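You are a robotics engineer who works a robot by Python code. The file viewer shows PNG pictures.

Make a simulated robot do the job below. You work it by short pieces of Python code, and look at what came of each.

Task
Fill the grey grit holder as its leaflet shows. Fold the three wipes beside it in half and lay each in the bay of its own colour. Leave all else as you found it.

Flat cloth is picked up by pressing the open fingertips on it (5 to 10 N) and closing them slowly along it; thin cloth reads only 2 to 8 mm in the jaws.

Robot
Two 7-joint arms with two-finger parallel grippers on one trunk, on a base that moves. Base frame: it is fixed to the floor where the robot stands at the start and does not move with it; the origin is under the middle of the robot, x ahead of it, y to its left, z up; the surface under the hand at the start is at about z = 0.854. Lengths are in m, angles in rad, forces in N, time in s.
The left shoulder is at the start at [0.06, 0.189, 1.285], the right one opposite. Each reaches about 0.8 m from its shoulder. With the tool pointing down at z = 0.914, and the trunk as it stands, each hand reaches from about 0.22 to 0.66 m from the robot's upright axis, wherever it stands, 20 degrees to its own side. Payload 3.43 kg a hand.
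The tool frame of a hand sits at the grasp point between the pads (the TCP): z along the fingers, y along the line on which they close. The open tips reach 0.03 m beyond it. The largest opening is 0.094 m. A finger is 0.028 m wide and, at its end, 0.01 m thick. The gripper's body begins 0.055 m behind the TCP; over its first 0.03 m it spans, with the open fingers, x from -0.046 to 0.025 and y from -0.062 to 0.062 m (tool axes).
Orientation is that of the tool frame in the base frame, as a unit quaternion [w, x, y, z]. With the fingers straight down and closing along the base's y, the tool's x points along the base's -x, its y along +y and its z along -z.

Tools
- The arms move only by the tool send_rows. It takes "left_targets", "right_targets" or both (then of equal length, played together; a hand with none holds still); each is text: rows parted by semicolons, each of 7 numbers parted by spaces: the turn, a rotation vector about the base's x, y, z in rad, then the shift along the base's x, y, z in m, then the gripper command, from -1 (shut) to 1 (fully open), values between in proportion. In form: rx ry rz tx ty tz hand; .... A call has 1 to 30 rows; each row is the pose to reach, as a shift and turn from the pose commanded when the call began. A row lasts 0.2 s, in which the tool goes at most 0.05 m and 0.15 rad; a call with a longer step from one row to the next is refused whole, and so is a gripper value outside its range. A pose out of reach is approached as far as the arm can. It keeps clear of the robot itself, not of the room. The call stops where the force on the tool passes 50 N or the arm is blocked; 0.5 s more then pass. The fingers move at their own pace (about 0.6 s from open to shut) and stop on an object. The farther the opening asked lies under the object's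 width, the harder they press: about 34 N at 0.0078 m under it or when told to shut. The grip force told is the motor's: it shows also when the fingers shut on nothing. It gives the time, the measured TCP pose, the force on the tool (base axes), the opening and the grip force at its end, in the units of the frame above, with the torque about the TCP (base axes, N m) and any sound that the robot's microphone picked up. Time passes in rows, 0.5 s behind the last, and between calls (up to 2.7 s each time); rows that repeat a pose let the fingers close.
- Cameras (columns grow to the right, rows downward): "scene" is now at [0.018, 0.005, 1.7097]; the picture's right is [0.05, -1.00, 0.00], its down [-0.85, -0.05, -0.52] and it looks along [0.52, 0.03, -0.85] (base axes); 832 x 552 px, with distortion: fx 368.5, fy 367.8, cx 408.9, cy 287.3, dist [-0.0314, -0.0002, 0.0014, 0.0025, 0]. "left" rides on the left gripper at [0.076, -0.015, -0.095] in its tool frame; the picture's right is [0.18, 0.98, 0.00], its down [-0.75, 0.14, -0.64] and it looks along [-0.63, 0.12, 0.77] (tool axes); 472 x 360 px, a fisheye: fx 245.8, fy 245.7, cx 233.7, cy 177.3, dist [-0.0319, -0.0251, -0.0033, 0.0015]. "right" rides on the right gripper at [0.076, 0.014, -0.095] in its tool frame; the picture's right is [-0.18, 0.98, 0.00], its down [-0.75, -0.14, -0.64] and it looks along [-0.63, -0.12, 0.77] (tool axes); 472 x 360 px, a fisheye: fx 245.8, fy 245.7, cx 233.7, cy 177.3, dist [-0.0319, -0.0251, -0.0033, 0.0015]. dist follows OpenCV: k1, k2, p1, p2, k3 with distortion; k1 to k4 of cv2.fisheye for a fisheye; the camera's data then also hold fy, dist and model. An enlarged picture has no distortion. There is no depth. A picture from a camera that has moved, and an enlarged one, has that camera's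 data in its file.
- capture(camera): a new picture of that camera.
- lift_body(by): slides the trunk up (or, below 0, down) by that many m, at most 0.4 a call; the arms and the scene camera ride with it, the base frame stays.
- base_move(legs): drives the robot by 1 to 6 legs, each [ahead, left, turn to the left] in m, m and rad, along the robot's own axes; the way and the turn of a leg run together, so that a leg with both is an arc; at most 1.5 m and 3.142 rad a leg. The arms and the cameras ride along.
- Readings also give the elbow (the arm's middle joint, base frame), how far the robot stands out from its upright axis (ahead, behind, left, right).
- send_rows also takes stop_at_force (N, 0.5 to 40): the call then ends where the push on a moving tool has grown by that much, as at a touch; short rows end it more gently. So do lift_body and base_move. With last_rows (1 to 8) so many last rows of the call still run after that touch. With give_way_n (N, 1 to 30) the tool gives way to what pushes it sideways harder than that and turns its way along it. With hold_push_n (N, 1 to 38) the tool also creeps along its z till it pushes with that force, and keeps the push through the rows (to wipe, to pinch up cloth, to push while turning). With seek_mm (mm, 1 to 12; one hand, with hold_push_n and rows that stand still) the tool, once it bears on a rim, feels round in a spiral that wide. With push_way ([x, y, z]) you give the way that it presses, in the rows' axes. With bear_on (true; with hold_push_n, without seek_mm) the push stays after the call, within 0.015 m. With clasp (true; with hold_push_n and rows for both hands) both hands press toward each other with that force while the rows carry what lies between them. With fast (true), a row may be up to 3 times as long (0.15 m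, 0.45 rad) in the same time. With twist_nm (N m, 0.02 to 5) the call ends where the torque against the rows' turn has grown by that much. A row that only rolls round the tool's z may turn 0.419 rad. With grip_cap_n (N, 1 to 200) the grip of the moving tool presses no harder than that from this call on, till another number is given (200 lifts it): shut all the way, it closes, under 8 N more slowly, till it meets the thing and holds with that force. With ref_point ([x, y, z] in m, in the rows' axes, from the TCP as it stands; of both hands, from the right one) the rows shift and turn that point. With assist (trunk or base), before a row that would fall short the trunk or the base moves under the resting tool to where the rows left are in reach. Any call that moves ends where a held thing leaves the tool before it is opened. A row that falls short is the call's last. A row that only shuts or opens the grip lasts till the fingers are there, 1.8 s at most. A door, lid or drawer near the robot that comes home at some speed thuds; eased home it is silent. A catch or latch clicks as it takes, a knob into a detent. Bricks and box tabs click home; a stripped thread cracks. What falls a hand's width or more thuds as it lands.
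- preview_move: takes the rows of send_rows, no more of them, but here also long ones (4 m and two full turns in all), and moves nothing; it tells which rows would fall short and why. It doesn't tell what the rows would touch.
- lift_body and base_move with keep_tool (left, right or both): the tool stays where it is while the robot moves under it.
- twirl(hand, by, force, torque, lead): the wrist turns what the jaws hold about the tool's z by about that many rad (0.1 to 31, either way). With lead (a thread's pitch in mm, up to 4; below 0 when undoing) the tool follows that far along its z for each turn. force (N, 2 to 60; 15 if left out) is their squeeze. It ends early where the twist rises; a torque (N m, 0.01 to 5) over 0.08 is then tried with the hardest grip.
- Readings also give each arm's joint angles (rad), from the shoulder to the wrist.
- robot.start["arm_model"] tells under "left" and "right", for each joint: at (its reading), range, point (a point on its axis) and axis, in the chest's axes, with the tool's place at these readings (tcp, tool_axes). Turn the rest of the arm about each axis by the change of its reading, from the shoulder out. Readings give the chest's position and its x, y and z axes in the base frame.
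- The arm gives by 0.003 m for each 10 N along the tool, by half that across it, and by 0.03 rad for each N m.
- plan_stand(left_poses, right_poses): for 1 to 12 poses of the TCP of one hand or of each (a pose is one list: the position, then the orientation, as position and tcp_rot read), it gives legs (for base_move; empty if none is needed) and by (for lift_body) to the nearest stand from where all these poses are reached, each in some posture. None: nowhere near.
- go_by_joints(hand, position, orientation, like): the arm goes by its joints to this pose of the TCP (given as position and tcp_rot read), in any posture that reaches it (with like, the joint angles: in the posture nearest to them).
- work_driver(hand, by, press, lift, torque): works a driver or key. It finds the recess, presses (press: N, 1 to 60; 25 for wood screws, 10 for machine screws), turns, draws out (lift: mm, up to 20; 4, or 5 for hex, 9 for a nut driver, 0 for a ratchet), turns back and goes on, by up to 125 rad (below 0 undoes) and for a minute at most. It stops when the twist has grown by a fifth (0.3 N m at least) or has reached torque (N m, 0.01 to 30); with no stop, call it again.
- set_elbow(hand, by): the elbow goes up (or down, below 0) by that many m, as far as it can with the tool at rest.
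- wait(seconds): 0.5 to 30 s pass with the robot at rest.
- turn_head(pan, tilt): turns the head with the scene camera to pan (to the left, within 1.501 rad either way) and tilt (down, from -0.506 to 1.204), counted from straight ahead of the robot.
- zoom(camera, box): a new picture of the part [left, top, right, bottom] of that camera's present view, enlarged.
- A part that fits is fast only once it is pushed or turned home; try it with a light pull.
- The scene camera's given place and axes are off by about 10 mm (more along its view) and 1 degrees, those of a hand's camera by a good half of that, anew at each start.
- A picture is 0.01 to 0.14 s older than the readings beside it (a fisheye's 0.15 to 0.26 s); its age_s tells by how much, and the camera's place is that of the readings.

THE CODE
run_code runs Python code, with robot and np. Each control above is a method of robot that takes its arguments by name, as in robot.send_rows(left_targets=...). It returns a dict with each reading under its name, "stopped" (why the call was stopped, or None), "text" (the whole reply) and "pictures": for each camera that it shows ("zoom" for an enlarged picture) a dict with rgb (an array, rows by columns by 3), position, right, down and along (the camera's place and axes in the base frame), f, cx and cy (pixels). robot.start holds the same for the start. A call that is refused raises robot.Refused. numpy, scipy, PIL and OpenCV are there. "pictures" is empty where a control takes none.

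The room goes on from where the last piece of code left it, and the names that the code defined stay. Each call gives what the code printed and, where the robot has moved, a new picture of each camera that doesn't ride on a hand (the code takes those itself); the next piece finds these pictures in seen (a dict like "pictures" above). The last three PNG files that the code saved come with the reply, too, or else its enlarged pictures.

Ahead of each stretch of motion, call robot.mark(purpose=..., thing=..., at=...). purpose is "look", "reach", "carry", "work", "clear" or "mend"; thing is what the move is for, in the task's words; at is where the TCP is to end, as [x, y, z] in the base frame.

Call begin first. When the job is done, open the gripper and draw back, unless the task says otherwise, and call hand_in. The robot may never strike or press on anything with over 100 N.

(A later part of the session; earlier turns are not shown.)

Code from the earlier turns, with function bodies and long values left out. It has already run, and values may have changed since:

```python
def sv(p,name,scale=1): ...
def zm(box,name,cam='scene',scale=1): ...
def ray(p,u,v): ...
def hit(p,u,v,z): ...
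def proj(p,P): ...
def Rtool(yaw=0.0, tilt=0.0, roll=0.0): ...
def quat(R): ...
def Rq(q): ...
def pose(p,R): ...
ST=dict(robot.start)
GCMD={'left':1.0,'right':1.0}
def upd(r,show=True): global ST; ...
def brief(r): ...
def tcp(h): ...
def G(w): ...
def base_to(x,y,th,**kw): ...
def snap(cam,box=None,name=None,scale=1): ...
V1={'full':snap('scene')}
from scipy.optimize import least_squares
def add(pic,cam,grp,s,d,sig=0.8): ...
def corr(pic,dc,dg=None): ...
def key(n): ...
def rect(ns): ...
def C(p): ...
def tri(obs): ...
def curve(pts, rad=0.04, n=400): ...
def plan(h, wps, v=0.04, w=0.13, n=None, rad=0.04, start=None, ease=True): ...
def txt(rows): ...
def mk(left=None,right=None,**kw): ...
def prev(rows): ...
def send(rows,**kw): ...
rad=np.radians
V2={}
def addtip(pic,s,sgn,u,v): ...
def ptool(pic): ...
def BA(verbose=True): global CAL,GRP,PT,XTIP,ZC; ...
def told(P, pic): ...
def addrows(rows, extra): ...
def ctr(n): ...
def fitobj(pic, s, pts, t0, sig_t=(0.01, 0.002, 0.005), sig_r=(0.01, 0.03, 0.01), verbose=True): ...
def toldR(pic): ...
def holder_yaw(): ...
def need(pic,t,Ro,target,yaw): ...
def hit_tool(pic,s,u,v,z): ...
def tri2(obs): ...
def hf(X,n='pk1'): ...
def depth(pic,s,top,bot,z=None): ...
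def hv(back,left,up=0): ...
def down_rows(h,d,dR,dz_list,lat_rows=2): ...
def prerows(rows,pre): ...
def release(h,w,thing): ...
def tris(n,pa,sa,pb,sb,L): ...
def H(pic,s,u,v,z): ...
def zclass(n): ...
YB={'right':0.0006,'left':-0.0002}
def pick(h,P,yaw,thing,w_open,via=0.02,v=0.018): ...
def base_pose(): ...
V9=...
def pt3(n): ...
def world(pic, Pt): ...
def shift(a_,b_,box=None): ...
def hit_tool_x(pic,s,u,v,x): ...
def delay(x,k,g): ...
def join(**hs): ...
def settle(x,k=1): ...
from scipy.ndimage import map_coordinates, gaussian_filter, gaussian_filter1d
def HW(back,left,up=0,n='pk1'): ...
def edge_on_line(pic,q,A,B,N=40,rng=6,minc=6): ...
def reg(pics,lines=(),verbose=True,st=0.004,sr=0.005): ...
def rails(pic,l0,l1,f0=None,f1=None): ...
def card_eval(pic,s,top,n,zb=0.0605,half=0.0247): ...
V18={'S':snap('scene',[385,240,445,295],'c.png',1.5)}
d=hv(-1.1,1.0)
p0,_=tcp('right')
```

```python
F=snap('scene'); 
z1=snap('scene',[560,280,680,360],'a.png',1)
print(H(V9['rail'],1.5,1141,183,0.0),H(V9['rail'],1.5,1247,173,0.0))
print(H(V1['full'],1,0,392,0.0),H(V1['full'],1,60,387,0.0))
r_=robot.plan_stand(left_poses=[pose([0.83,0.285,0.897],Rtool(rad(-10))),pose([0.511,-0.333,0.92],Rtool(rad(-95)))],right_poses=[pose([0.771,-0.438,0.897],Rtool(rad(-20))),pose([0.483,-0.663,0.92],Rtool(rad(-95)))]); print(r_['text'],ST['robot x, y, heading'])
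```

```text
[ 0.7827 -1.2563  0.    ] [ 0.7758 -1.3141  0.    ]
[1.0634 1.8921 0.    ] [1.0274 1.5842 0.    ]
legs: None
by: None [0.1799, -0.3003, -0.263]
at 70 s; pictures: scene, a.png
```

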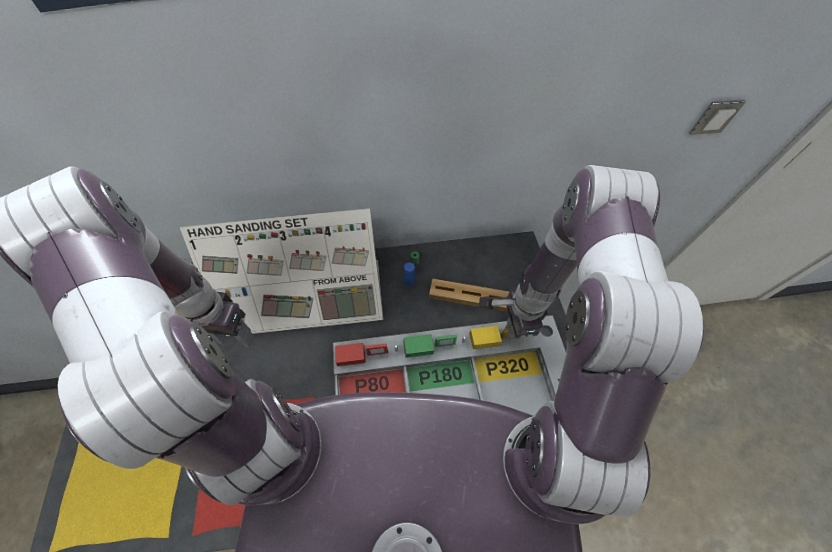

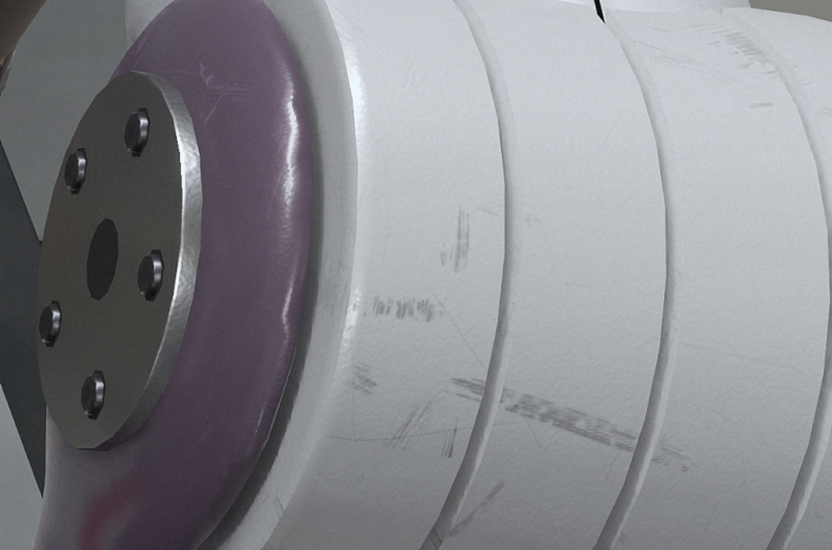

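```python
def stand_world(legs):
    x,y,t=ST['robot x, y, heading']
    for a_,l_,dt in legs:
        if abs(dt)>1e-6 and (a_ or l_):
            V=np.array([[np.sin(dt)/dt,-(1-np.cos(dt))/dt],[(1-np.cos(dt))/dt,np.sin(dt)/dt]]); a_,l_=V@[a_,l_]
        x+=np.cos(t)*a_-np.sin(t)*l_; y+=np.sin(t)*a_+np.cos(t)*l_; t+=dt
    return x,y,t
def beyond(x,y): return (x-0.1083)*np.cos(rad(5))-(y+0.7517)*np.sin(rad(5))
seen_=set()
for h,P in [('right',[0.771,-0.438,0.897]),('right',[0.80,-0.3,0.897]),('right',[0.83,-0.3,0.897]),('right',[0.86,-0.3,0.897]),('right',[0.80,-0.1,0.897]),('right',[0.84,-0.1,0.897]),('left',[0.83,0.285,0.897]),('left',[0.856,0.356,0.92]),('left',[0.88,0.2,0.897]),('left',[0.90,0.1,0.897]),('left',[0.86,0.1,0.897]),('left',[0.86,0.0,0.897])]:
    r_=robot.plan_stand(**{h+'_poses':[pose(P,Rtool(rad(-10),0))]})
    if r_['legs'] is None: print(h,P,None); continue
    x,y,t=stand_world(r_['legs']); print(h,P,'stand %.3f %.3f %.0f'%(x,y,np.degrees(t)),'by',r_['by'],'beyond edge %.3f'%beyond(x,y))
print(beyond(0.233,-0.06),beyond(0.213,0.005),beyond(0.18,-0.3))
```

```text
right [0.771, -0.438, 0.897] stand 0.180 -0.300 15 by -0.2 beyond edge 0.032
right [0.8, -0.3, 0.897] stand 0.219 -0.155 -0 by -0.2 beyond edge 0.058
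right [0.83, -0.3, 0.897] stand 0.219 -0.155 -0 by -0.1 beyond edge 0.058
right [0.86, -0.3, 0.897] None
right [0.8, -0.1, 0.897] stand 0.205 0.081 15 by -0.2 beyond edge 0.024
right [0.84, -0.1, 0.897] stand 0.205 0.081 15 by -0.2 beyond edge 0.024
left [0.83, 0.285, 0.897] stand 0.224 0.154 -15 by -0.2 beyond edge 0.037
left [0.856, 0.356, 0.92] stand 0.224 0.154 -15 by -0.1 beyond edge 0.037
left [0.88, 0.2, 0.897] stand 0.185 0.009 -30 by -0.1 beyond edge 0.011
left [0.9, 0.1, 0.897] None
left [0.86, 0.1, 0.897] stand 0.185 0.009 -30 by -0.2 beyond edge 0.011
left [0.86, 0.0, 0.897] stand 0.199 -0.228 -15 by -0.1 beyond edge 0.045
0.06393985159348553 0.03835083435305282 0.03205891085406096
at 70 s; pictures: scene
```

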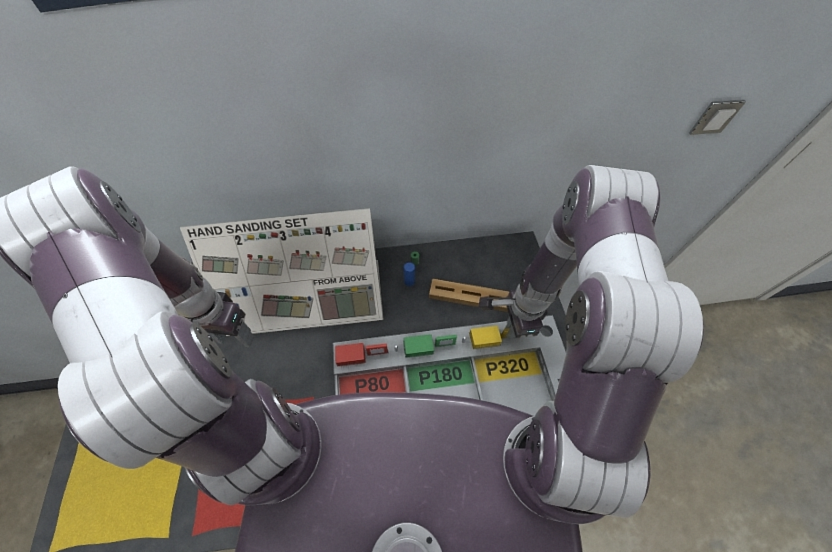

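```python
p0,_=tcp('right')
GCMD['right']=G(0.036)
Rr=delay(plan('right',[(p0+[0,0,0.06],None,None),([0.49,-0.72,1.01],Rtool(rad(-65)),G(0.046))],rad=0.035,v=0.04),1,G(0.036))
robot.mark(purpose='clear',thing='yellow grit card',at=[0.49,-0.72,1.01])
r=send({'right':Rr})
V19={'S':snap('scene',[325,300,565,400],'a.png',1.5)}
robot.mark(purpose='reach',thing='grit tubes',at=[0.60,-0.41,1.01])
r=base_to(0.230,-0.05,rad(-5))
print(beyond(*ST['chest position'][:2]))
```

```text
t=73.4 stopped=None
 left p=[ 0.5593 -0.0007  1.0404] yaw=-19.9 z=[ 0.002  0.002 -1.   ] F=[ 0.2 -0.3 -0.3] M=[0.04 0.03 0.  ] w=0.0498 gf=0.1
 right p=[ 0.4896 -0.7197  1.0097] yaw=-65.0 z=[-0.002  0.001 -1.   ] F=[0.1 0.1 0.1] M=[-0.01  0.    0.01] w=0.0460 gf=0.1
  right joints allow a turn about the tool's z of: [2.443, -3.491]
t=75.7 stopped=None
 left p=[0.5523 0.3123 1.0401] yaw=-10.0 z=[ 0.002 -0.    -1.   ] F=[-0.1  0.  -0.6] M=[ 0.01 -0.01  0.  ] w=0.0498 gf=0.1
 right p=[ 0.6084 -0.4079  1.0104] yaw=-55.0 z=[-0.001 -0.002 -1.   ] F=[0.1 0.  0.2] M=[0.01 0.   0.  ] w=0.0460 gf=0.1
base [0.2278, -0.0438, -0.092] chest [0.2304, -0.0451, 1.2909]
0.06005112481150688
at 76 s; pictures: scene, a.png
```

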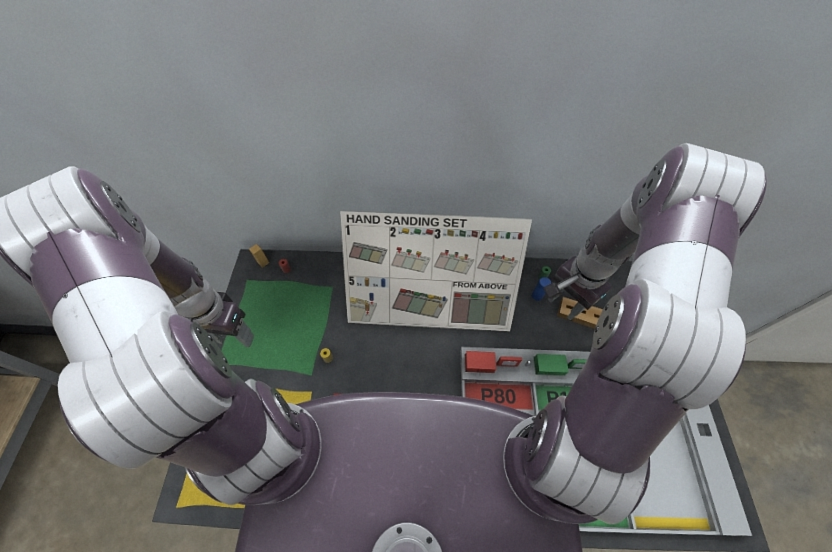

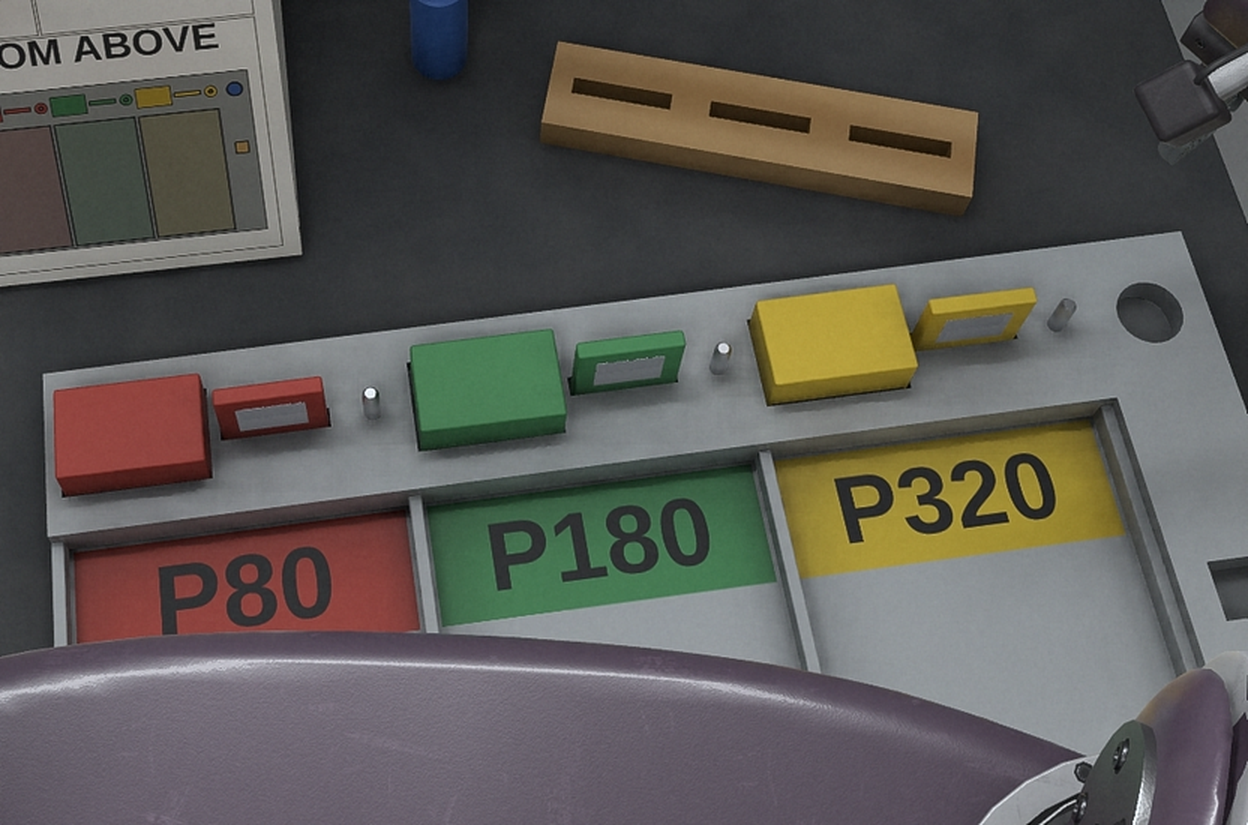

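```python
tg=np.array([0.7705,-0.4385,0.945]); tr=np.array([*(PT['rtube']+[0.002,0.0]),0.945]); print(tr)
rows=mk(right=[(tg+[0,0,0.06],Rtool(rad(-24)),None),(tg,None,None)],left=[(tr+[-0.02,0,0.05],Rtool(rad(-10)),G(0.046)),(tr,None,None)],rad=0.035,v=0.036)
rows={h:settle(x) for h,x in rows.items()}
prev(mk(right=[(tg-[0,0,0.05],Rtool(rad(-24)),None)],left=[(tr-[0,0,0.05],None,None)]))
robot.mark(purpose='reach',thing='green tube (right hand), red tube (left hand)',at=list(tg))
if prev(rows):
    r=send(rows)
    V20={'R':snap('right',[150,40,320,210],'a.png',2),'L':snap('left',[150,40,320,210],'b.png',2)}
```

```text
[0.8307 0.2857 0.945 ]
rows 10 every row is in reach
rows 11 every row is in reach
t=78.9 stopped=None
 left p=[0.8309 0.286  0.945 ] yaw=-10.0 z=[ 0.002 -0.    -1.   ] F=[ 0.  -0.1 -0.1] M=[0.01 0.   0.  ] w=0.0467 gf=0.1
 right p=[ 0.7706 -0.4397  0.944 ] yaw=-23.8 z=[-0.005  0.005 -1.   ] F=[0.1 0.  0.2] M=[ 0.01 -0.01  0.  ] w=0.0460 gf=0.1
  left joints allow a turn about the tool's z of: [2.443, -3.316]
  right joints allow a turn about the tool's z of: [2.967, -2.967]
at 79 s; pictures: scene, a.png, b.png
```

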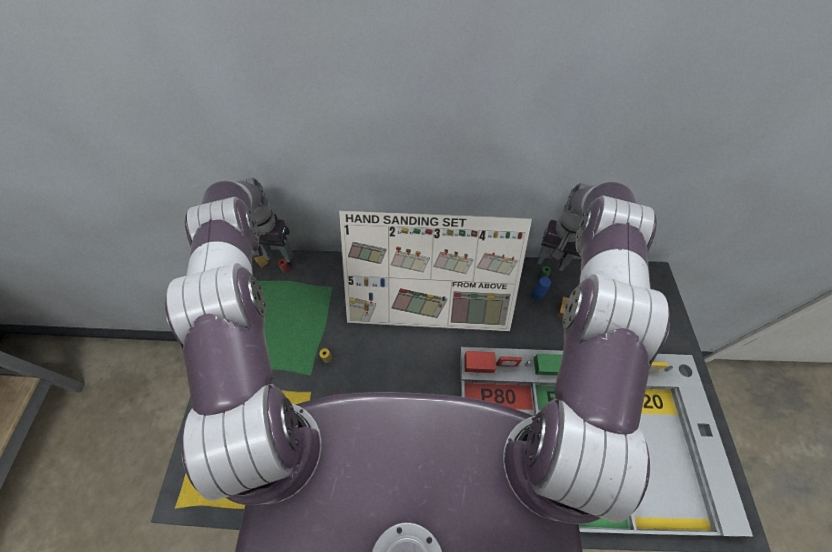

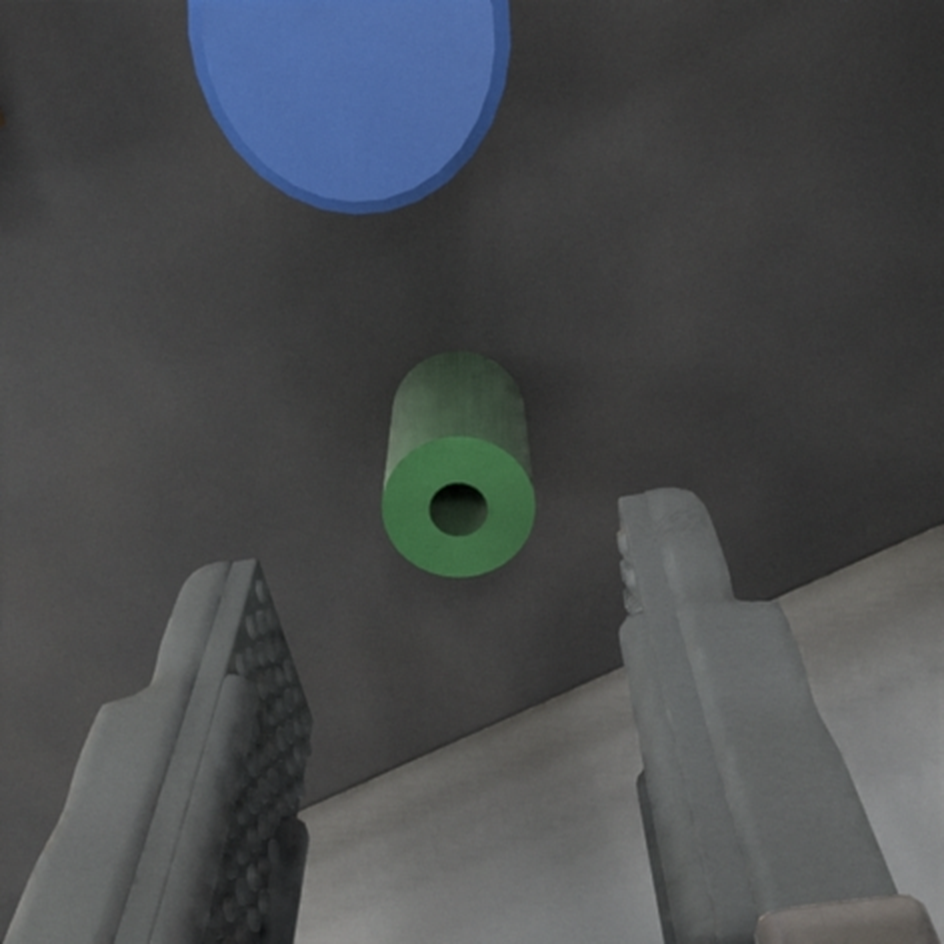

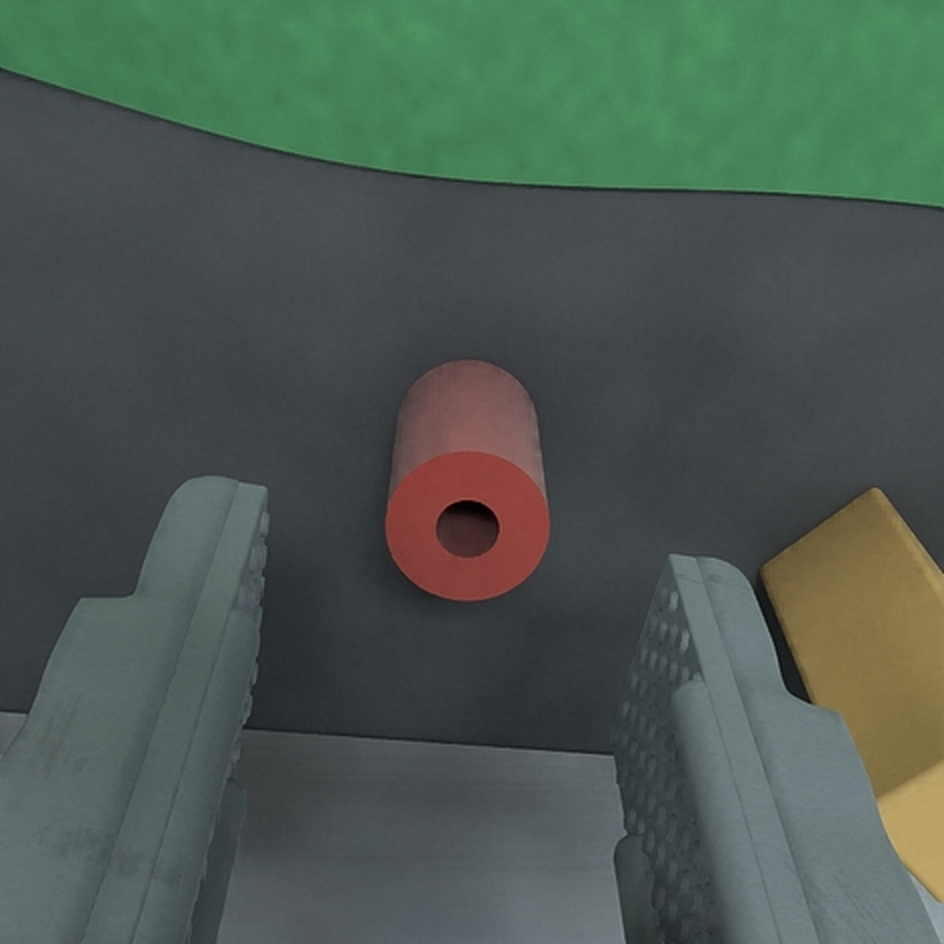

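```python
def circ_tool(pic,s,uv,z,r0,rng=5,ang=(0,360),show=False):
    # fit a circle lying in the tool plane z; returns centre (tool) and radius
    q=corr(pic,CAL[pic['cam']]); p_,R_=ptool(pic); c_=hit_tool(pic,s,*uv,z); r=r0
    img=np.asarray(pic['rgb']).astype(float)
    for it,rg in enumerate((rng,2.5)):
        pts=[]
        for a_ in np.radians(np.linspace(ang[0],ang[1],48,endpoint=False)):
            e=np.array([np.cos(a_),np.sin(a_),0]); u0=proj(q,p_+R_@(c_+r*e))[0]; u1=proj(q,p_+R_@(c_+(r+1e-4)*e))[0]; n=(u1-u0)/np.linalg.norm(u1-u0)
            ss=np.arange(-rg,rg+.01,.25); P=u0+ss[:,None]*n
            prof=np.stack([map_coordinates(img[...,k],[P[:,1],P[:,0]],order=1) for k in range(3)],1)
            g=np.linalg.norm(gaussian_filter1d(prof,3,axis=0,order=1),axis=1); i=g.argmax()
            if 0<i<len(ss)-1 and g[i]>0.8: pts.append(hit_tool(pic,1,*P[i],z)[:2])
        pts=np.array(pts); sol=least_squares(lambda x:(np.linalg.norm(pts-x[:2],axis=1)-x[2])*1e4,[c_[0],c_[1],r],loss='cauchy',x_scale=1e-3)
        c_=np.array([sol.x[0],sol.x[1],z]); r=sol.x[2]
    return c_,r,len(pts)
out={}
for h,pic,uv in(('right',V20['R'],(458,509)),('left',V20['L'],(467,528))):
    p_,R_=ptool(pic); z=p_[2]-0.8884
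    c_,r_,n=circ_tool(pic,2,uv,z,0.012); ci,ri,_=circ_tool(pic,2,uv,z,0.0046); print(h,c_*1000,r_*2000,n,ci*1000,ri*2000); out[h]=p_+R_@c_
print(out)
```

```text
right [ 2.0907  1.1839 55.6   ] 23.64628742245825 48 [ 2.0575  1.1731 55.6   ] 8.946732315092902
left [-1.9548  1.8701 56.6   ] 24.127404723722353 48 [-1.9721  1.8748 56.6   ] 9.265775845086019
{'right': array([ 0.7689, -0.4375,  0.8884]), 'left': array([0.8333, 0.2875, 0.8884])}
at 79 s; pictures: none, as the robot has not moved
```

```python
def by_diam(pic,c_,r_,R_true):
    q=corr(pic,CAL[pic['cam']]); p_,R_=ptool(pic); o=R_.T@(q['position']-p_); return o+(c_-o)*R_true/r_
W={}
for h,pic,uv,yaw in(('right',V20['R'],(458,509),-24),('left',V20['L'],(467,528),-10)):
    p_,R_=ptool(pic); c_,r_,n=circ_tool(pic,2,uv,p_[2]-0.8884,0.012); c_=by_diam(pic,c_,r_,0.012)
    P=p_+R_@c_-YB[h]*R_[:,1]+[0,0,0.0075]; print(h,P); W[h]=[(P+[0,0,0.03],Rtool(rad(yaw)),None),(P,None,None)]
rows=mk(**W,v=0.018,rad=0.01); rows=addrows(rows,{'left':[G(0.046),-1],'right':[G(0.046),-1]})
robot.mark(purpose='reach',thing='green and red tubes',at=list(W['right'][1][0]))
r=send(rows)
V21={'R':snap('right',[170,90,300,220],'a.png',2),'L':snap('left',[170,90,300,220],'b.png',2)}
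```

```text
right [ 0.7696 -0.4387  0.8935]
left [0.8329 0.2877 0.8967]
t=81.5 stopped=None
 left p=[0.8326 0.2874 0.8964] yaw=-10.0 z=[-0.    -0.002 -1.   ] F=[-0.2  0.2 -0.7] M=[-0.03 -0.03  0.  ] w=0.0228 gf=33.8
 right p=[ 0.7693 -0.4394  0.8932] yaw=-24.2 z=[-0.001 -0.004 -1.   ] F=[0.2 0.2 0. ] M=[-0.03  0.02  0.  ] w=0.0228 gf=34.5
  left_mean force: [0.07, -0.05, -0.55]
  right_mean force: [0.17, 0.18, 0.12]
  left joints allow a turn about the tool's z of: [2.443, -3.316]
  right joints allow a turn about the tool's z of: [2.967, -2.967]
at 82 s; pictures: scene, a.png, b.png
```

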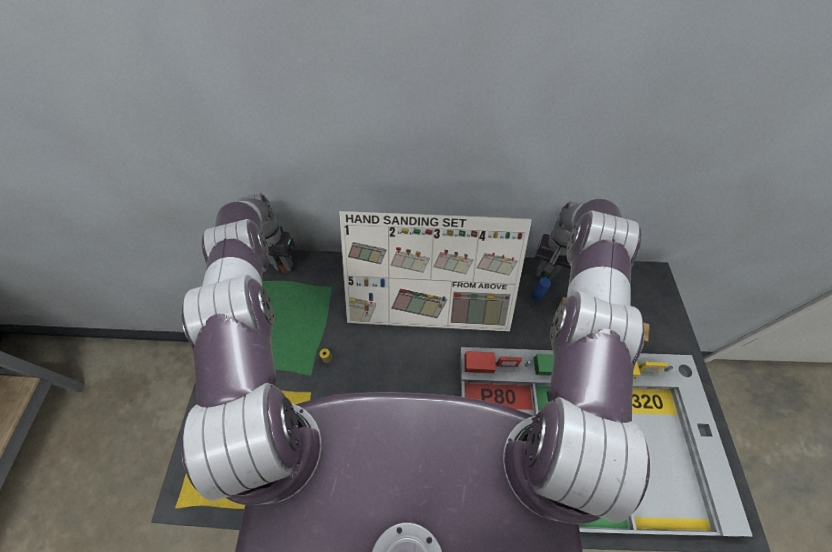

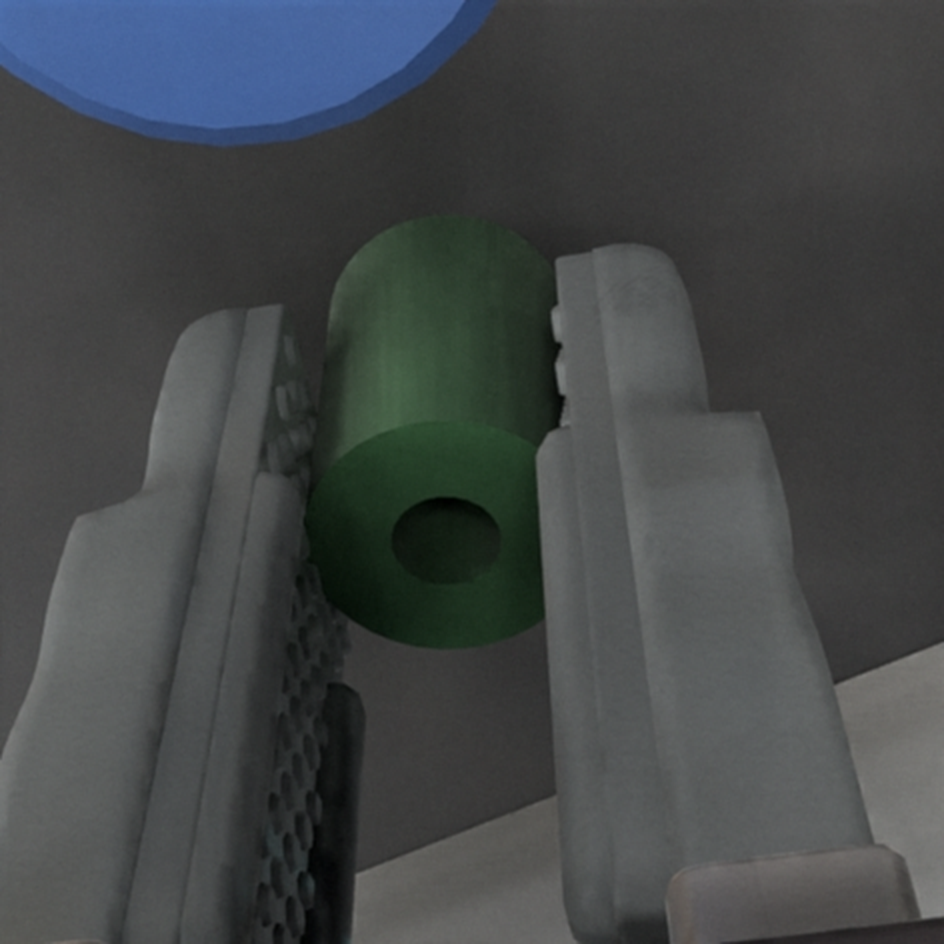

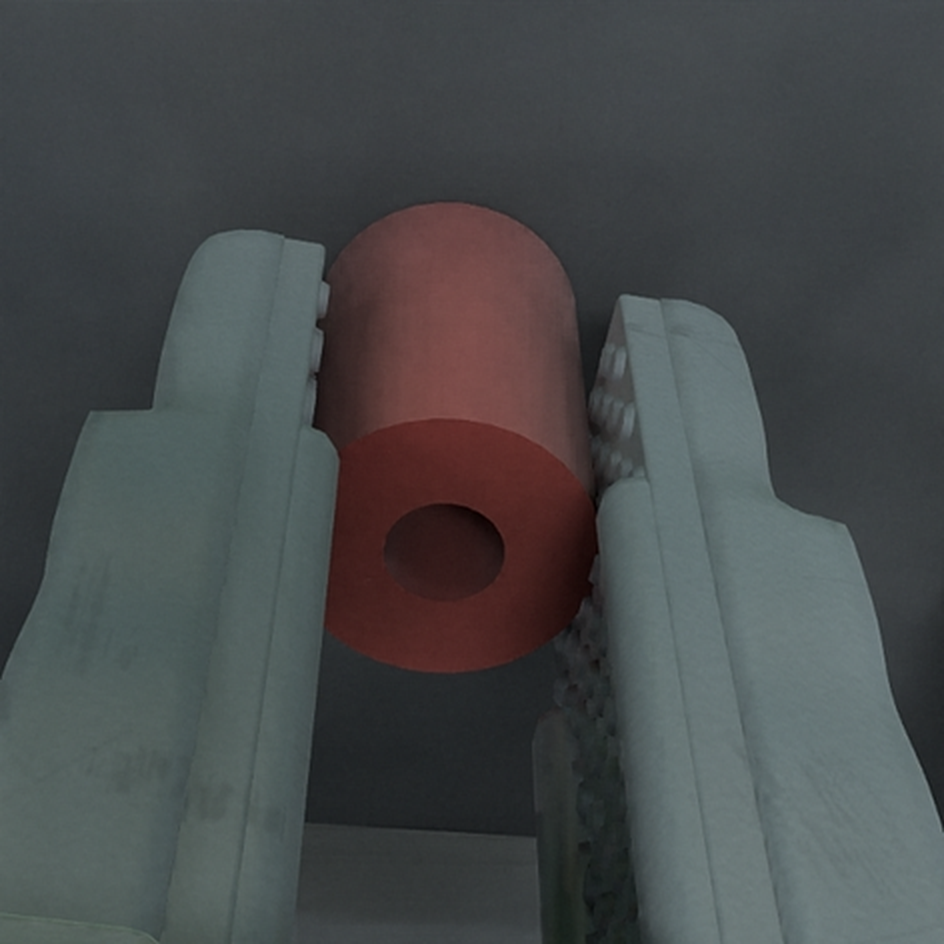

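```python
pr,_=tcp('right'); pl,_=tcp('left')
tgt=np.array([*(PT['pin2']+[-0.0025,-0.0005]),0.955])
rows=mk(right=[(pr+[0,0,0.10],None,None),(tgt+[0.0,0,0.04],Rtool(holder_yaw()),None),(tgt,None,None)],
        left=[(pl+[0,0,0.09],None,None),([0.57,0.13,1.01],Rtool(rad(-55)),None)],rad=[0.04,0.025],v=0.036)
rows={h:settle(x) for h,x in rows.items()}
robot.mark(purpose='carry',thing='green tube',at=list(tgt))
if prev(rows):
    r=send(rows)
    V22={'R1':snap('right',[120,0,350,230],'a.png',2),'R2':snap('right',[170,80,300,210],'c.png',2)}
    u,v=proj(C(snap('scene')),[*PT['pin2'],0.905])[0]; print(u,v)
    V22['S']=snap('scene',[u-45,v-30,u+45,v+30],'b.png',1.5)
```

```text
rows 17 every row is in reach
t=86.1 stopped=None
 left p=[0.5704 0.1298 1.0103] yaw=-54.9 z=[ 0.003  0.005 -1.   ] F=[-0.1 -0.2 -0.4] M=[ 0.03 -0.03  0.  ] w=0.0228 gf=34.2
 right p=[ 0.4948 -0.4987  0.9558] yaw=-94.8 z=[ 0.004 -0.002 -1.   ] F=[0.1 0.1 0.1] M=[-0.02  0.    0.  ] w=0.0228 gf=34.6
  left joints allow a turn about the tool's z of: [4.887, -3.84]
  right joints allow a turn about the tool's z of: [2.269, -3.84]
600.8772408322957 363.1247441606396
at 86 s; pictures: scene, a.png, c.png, b.png
```

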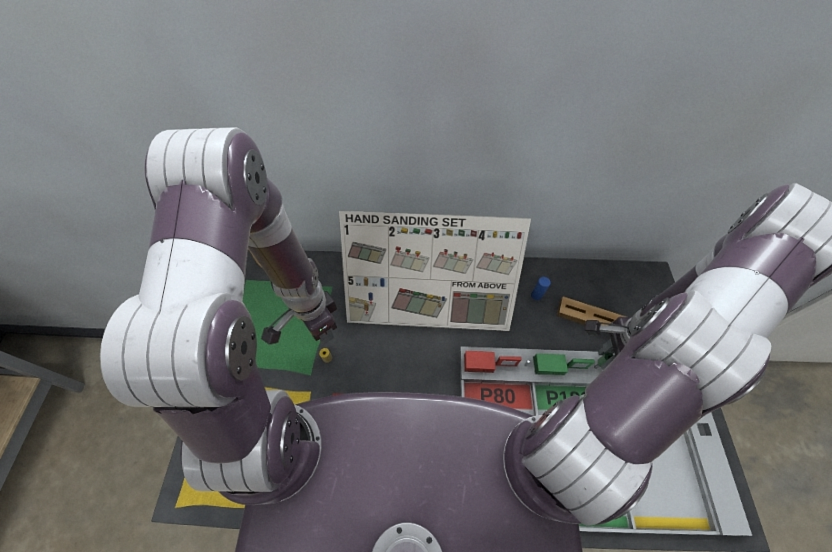

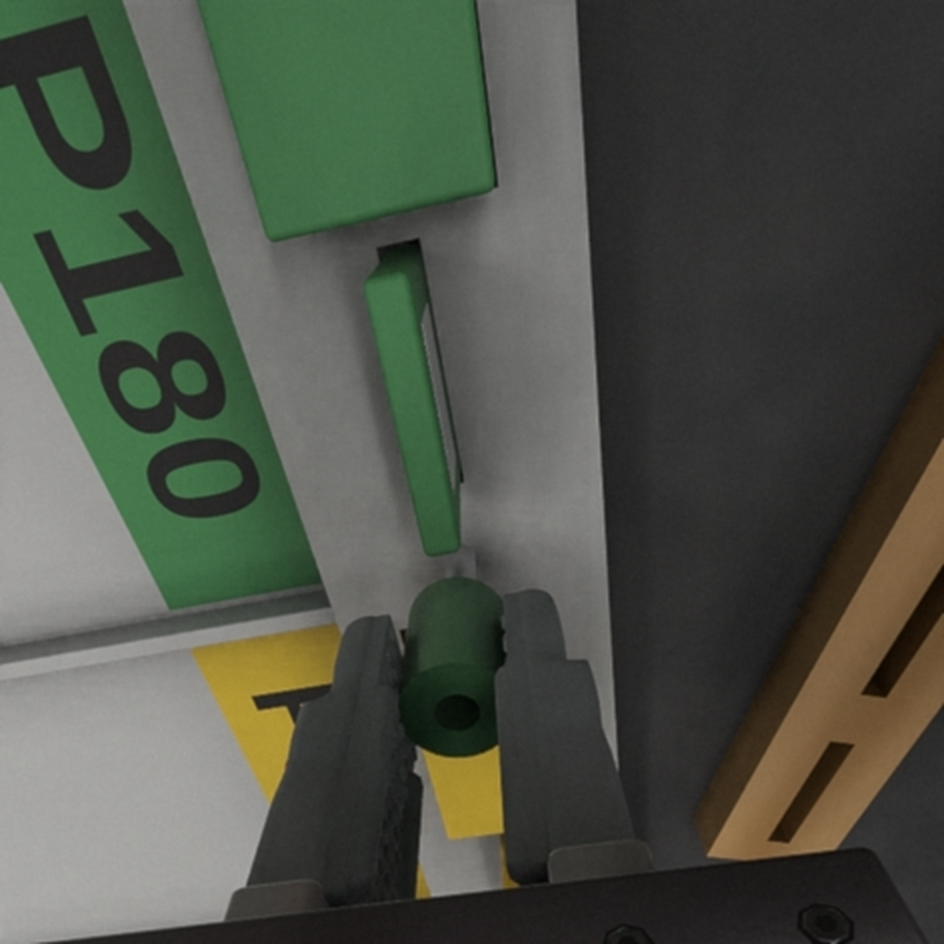

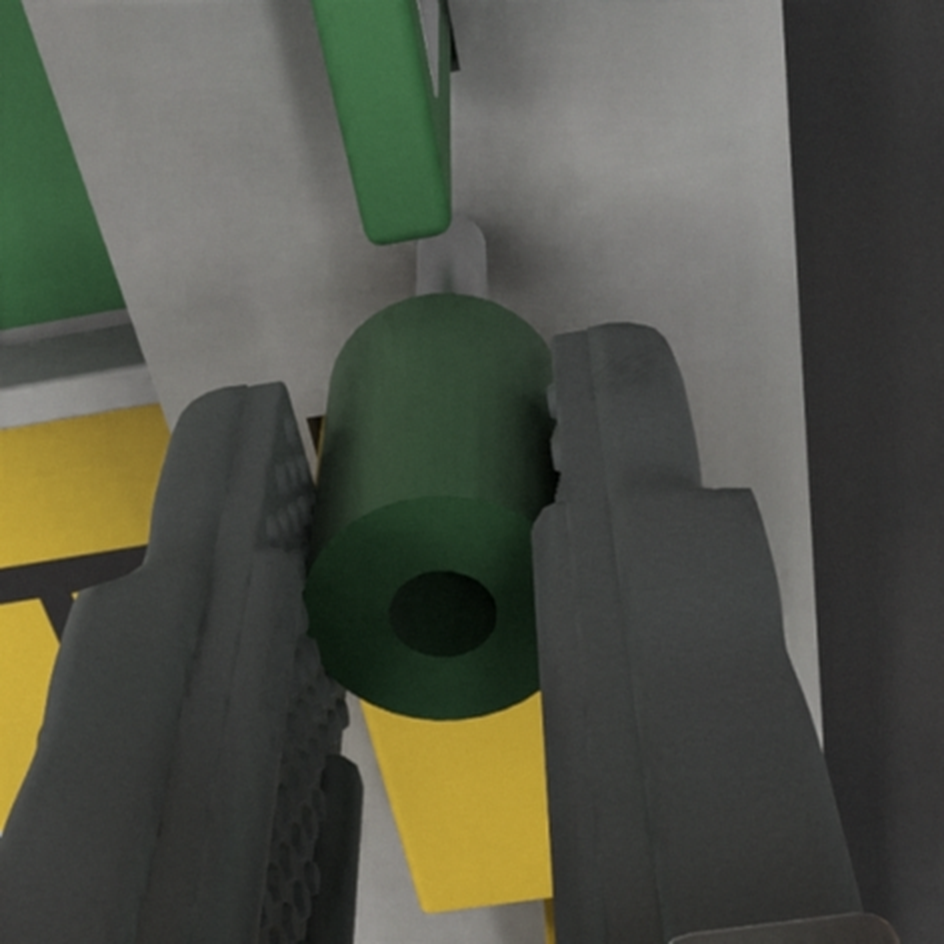

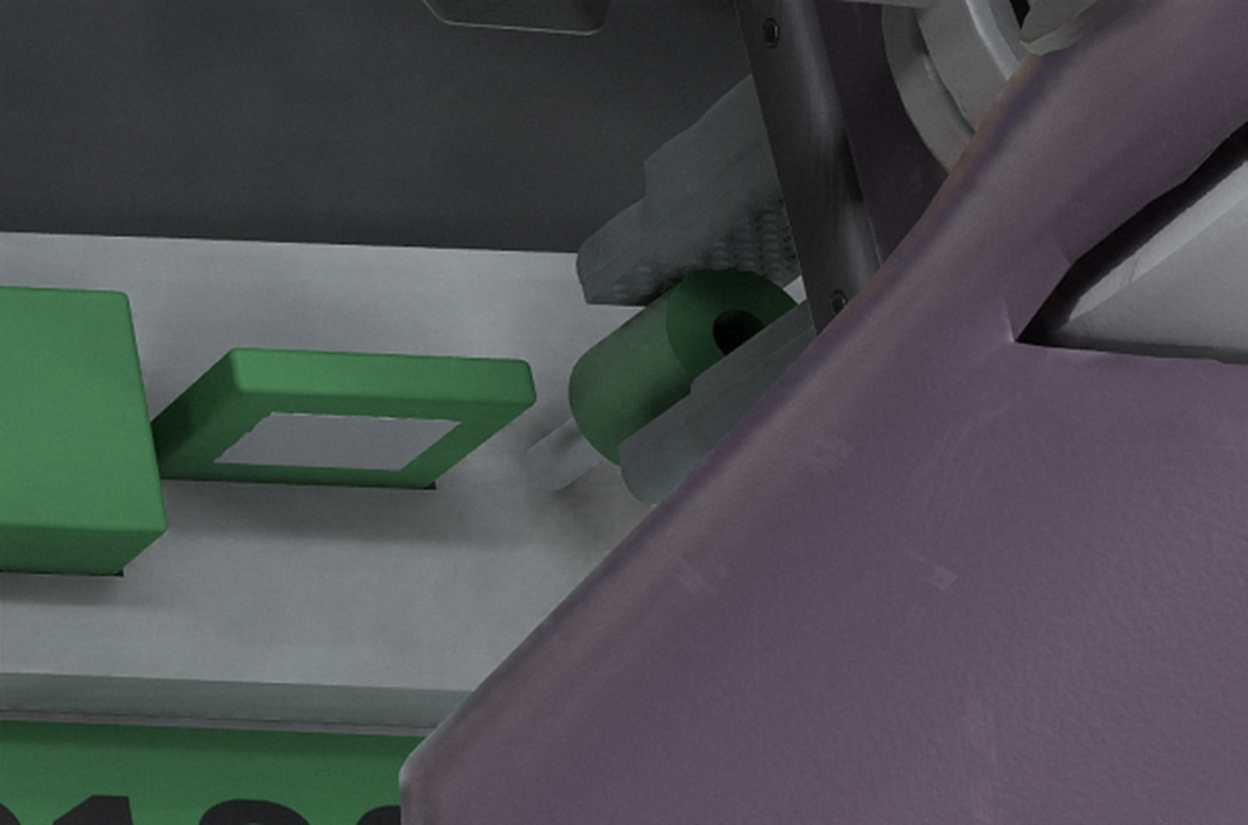

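```python
reg([(V22['R1'],2,dict(pk2_br=(497,186),sl2_fl=(376,248),sl2_bl=(419,239),sl2_br=(464,481),pk3_fl=(400,630),k_fr=(708,855))),(V22['R2'],2,dict(sl2_br=(460,70),pk3_fl=(305,418)))],rails(V22['R1'],-170,-340,-180,-280))
def tube_eval(pic,s,uv,pin,z0=0.0075,Hh=0.035,R=0.012,ri=0.00455):
    ci,r_i,n0=circ_tool(pic,s,uv,z0,ri)
    c1,r1,n1=circ_tool(pic,s,uv,z0,R,ang=(-40,40)); c2,r2,n2=circ_tool(pic,s,uv,z0,R,ang=(140,220))
    near=c1[0]+r1; far=c2[0]-r2; print('hole',ci*1000,r_i*2000,'outer near/far',near*1000,far*1000,'d',(near-far)*1000)
    top=by_diam(pic,np.array([(near+far)/2,ci[1],z0]),(near-far)/2,R)
    q=corr(pic,CAL[pic['cam']]); p_,R_=ptool(pic)
    ub=proj(q,p_+R_@(top+[0,0,Hh]))[0]
    cb,rb,nb=circ_tool(pic,1,ub,top[2]+Hh,R,ang=(-60,60))
    bot=np.array([cb[0]+rb-R,cb[1],cb[2]])
    print('top',top*1000,'bottom',bot*1000,'r',rb*1000,nb)
    o=hf(pt3(pin))
    print('rel pin: top',(hf(world(pic,top))-o).round(1),'bottom',(hf(world(pic,bot))-o).round(1))
tube_eval(V22['R2'],2,(443,614),'pin2')
reg([(V22['S'],1.5,dict(sl2_fr=(436,488),pk2_fr=(123,575)))],[(V22['S'],HW(39.9,-190),HW(39.9,-270)),(V22['S'],HW(-40.1,-190),HW(-40.1,-250))],st=0.002,sr=0.003)
o=hf(pt3('pin2'))
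for up in(0.069,0.072): print(up,(hf(H(V22['S'],1.5,740,333,ZC['rail']+up))-o).round(1))
```

```text
right reg [ 0.9 -1.2 -1.  -3.  -0.9 -0.6] pt res [ 0.3 -0.6  1.1 -0.1  0.2  0.6  0.1  0.7 -0.5 -0.1 -0.1  0.5 -0.1 -0.2  0.5 -0.1] edges 31 med 0.02
hole [1.7311 0.3747 7.5   ] 9.157300236924291 outer near/far 13.617526338270228 -10.090517544892366 d 23.708043883162592
top [0.7635 0.1693 8.8728] bottom [ 1.6608  0.3795 43.8728] r 11.978030933236496 48
rel pin: top [-1.4 -1.6 46.2] bottom [-1.  -0.9 11.2]
scene reg [ 0.3 -0.4 -0.4  0.4 -0.3 -0.5] pt res [-0.2  0.3  0.2 -0.3] edges 32 med 0.03
0.069 [-0.  -1.8 45.5]
0.072 [-1.2 -0.1 48.5]
at 86 s; pictures: none, as the robot has not moved
```

```python
d=hv(0.5,1.5)
p0,_=tcp('right')
robot.mark(purpose='carry',thing='green tube',at=list(p0+d+[0,0,-0.035]))
r=send(down_rows('right',d,[0,0,0],[2,3,3,2.5,2.5,3,4,4.5,4,3,2,2,1.5,1.5],lat_rows=2),stop_at_force=4)
print('moved',(tcp('right')[0]-p0)*1000, d*1000)
p=snap('right',[170,80,300,210],'a.png',1); p=snap('scene',[555,333,645,393],'b.png',1)
```

```text
t=89.4 stopped=stopped in row 14 (right hand): the force on the tool changed by as much as was asked; the commanded pose now lies on the row's line, as far along as the tool got
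 left p=[0.5705 0.1298 1.0103] yaw=-54.9 z=[ 0.003  0.005 -1.   ] F=[-0.5  0.  -0.8] M=[ 0.   -0.07  0.  ] w=0.0228 gf=34.3
 right p=[ 0.4954 -0.4972  0.921 ] yaw=-94.8 z=[ 0.004 -0.002 -1.   ] F=[ 0.5 -0.6  0.6] M=[-0.05 -0.01  0.  ] w=0.0228 gf=33.9
  right joints allow a turn about the tool's z of: [5.061, -6.283]
  stopped in row 14 (right hand): the force on the tool changed by as much as was asked; the commanded pose now lies on the row's line, as far along as the tool got
moved [  0.6   1.5 -34.8] [0.6254 1.4522 0.    ]
at 89 s; pictures: scene, a.png, b.png
```

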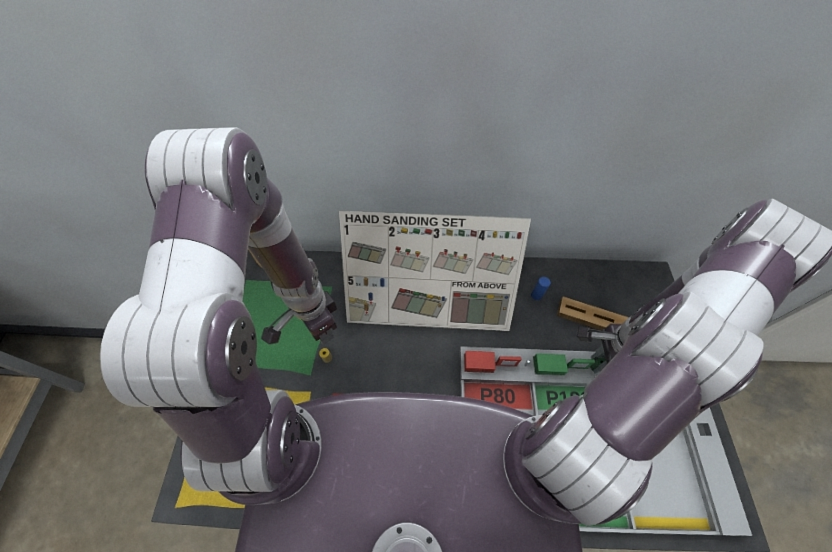

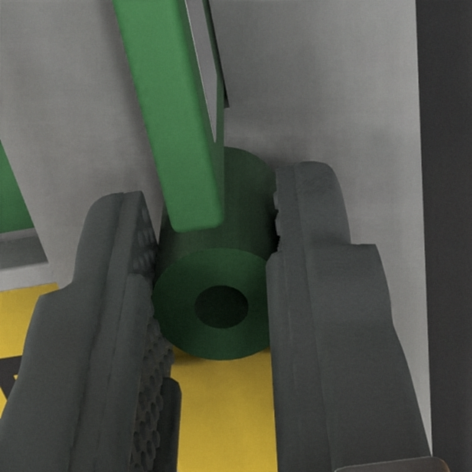

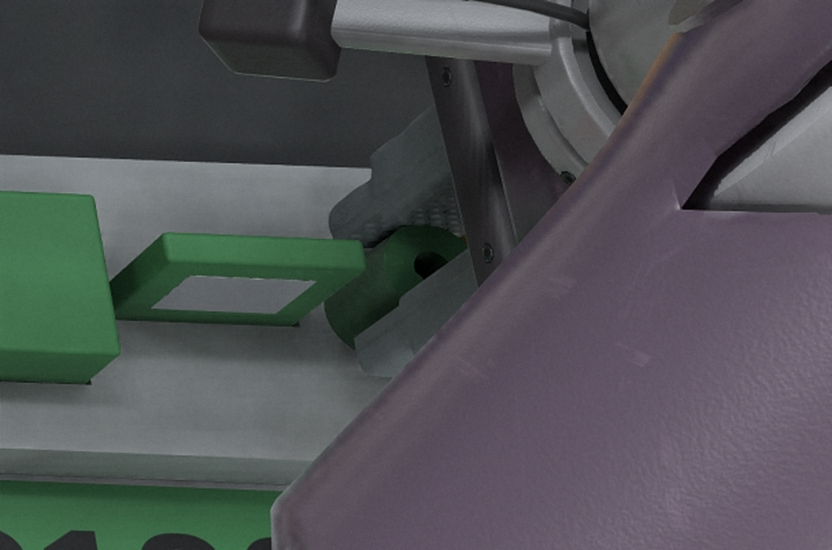

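```python
pr,_=tcp('right'); pl,_=tcp('left')
GCMD['right']=G(0.044)
Rr=delay(plan('right',[(pr+[0,0,0.075],None,None),([0.47,-0.60,1.015],None,None)],rad=0.035,v=0.035),1,G(0.044))
tgt=np.array([*(PT['pin1']+[0.002,-0.001]),0.956])
Lr=settle(plan('left',[([0.53,-0.12,1.005],Rtool(rad(-85)),None),(tgt+[0,0.0,0.04],Rtool(holder_yaw()),None),(tgt,None,None)],v=0.04,rad=[0.1,0.025]))
rows=join(left=Lr,right=Rr)
robot.mark(purpose='carry',thing='red tube',at=list(tgt))
if prev(rows):
    r=send(rows)
    V23={'R1':snap('left',[120,0,350,230],'a.png',2),'R2':snap('left',[170,80,300,210],'c.png',2)}
    u,v=proj(C(snap('scene')),[*PT['pin1'],0.905])[0]; print(u,v)
    V23['S']=snap('scene',[u-45,v-30,u+45,v+30],'b.png',1.5)
```

```text
rows 15 every row is in reach
t=92.8 stopped=None
 left p=[ 0.513  -0.3342  0.9558] yaw=-94.6 z=[-0.003  0.003 -1.   ] F=[ 0.4 -0.3 -0.4] M=[0.03 0.05 0.  ] w=0.0228 gf=33.9
 right p=[ 0.47   -0.5996  1.0147] yaw=-94.8 z=[ 0.003 -0.    -1.   ] F=[0.1 0.2 0. ] M=[-0.03  0.    0.  ] w=0.0437 gf=0.1
  left joints allow a turn about the tool's z of: [2.443, -3.491]
  right joints allow a turn about the tool's z of: [2.443, -3.491]
528.5170945859517 360.4068183381176
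at 93 s; pictures: scene, a.png, c.png, b.png
```

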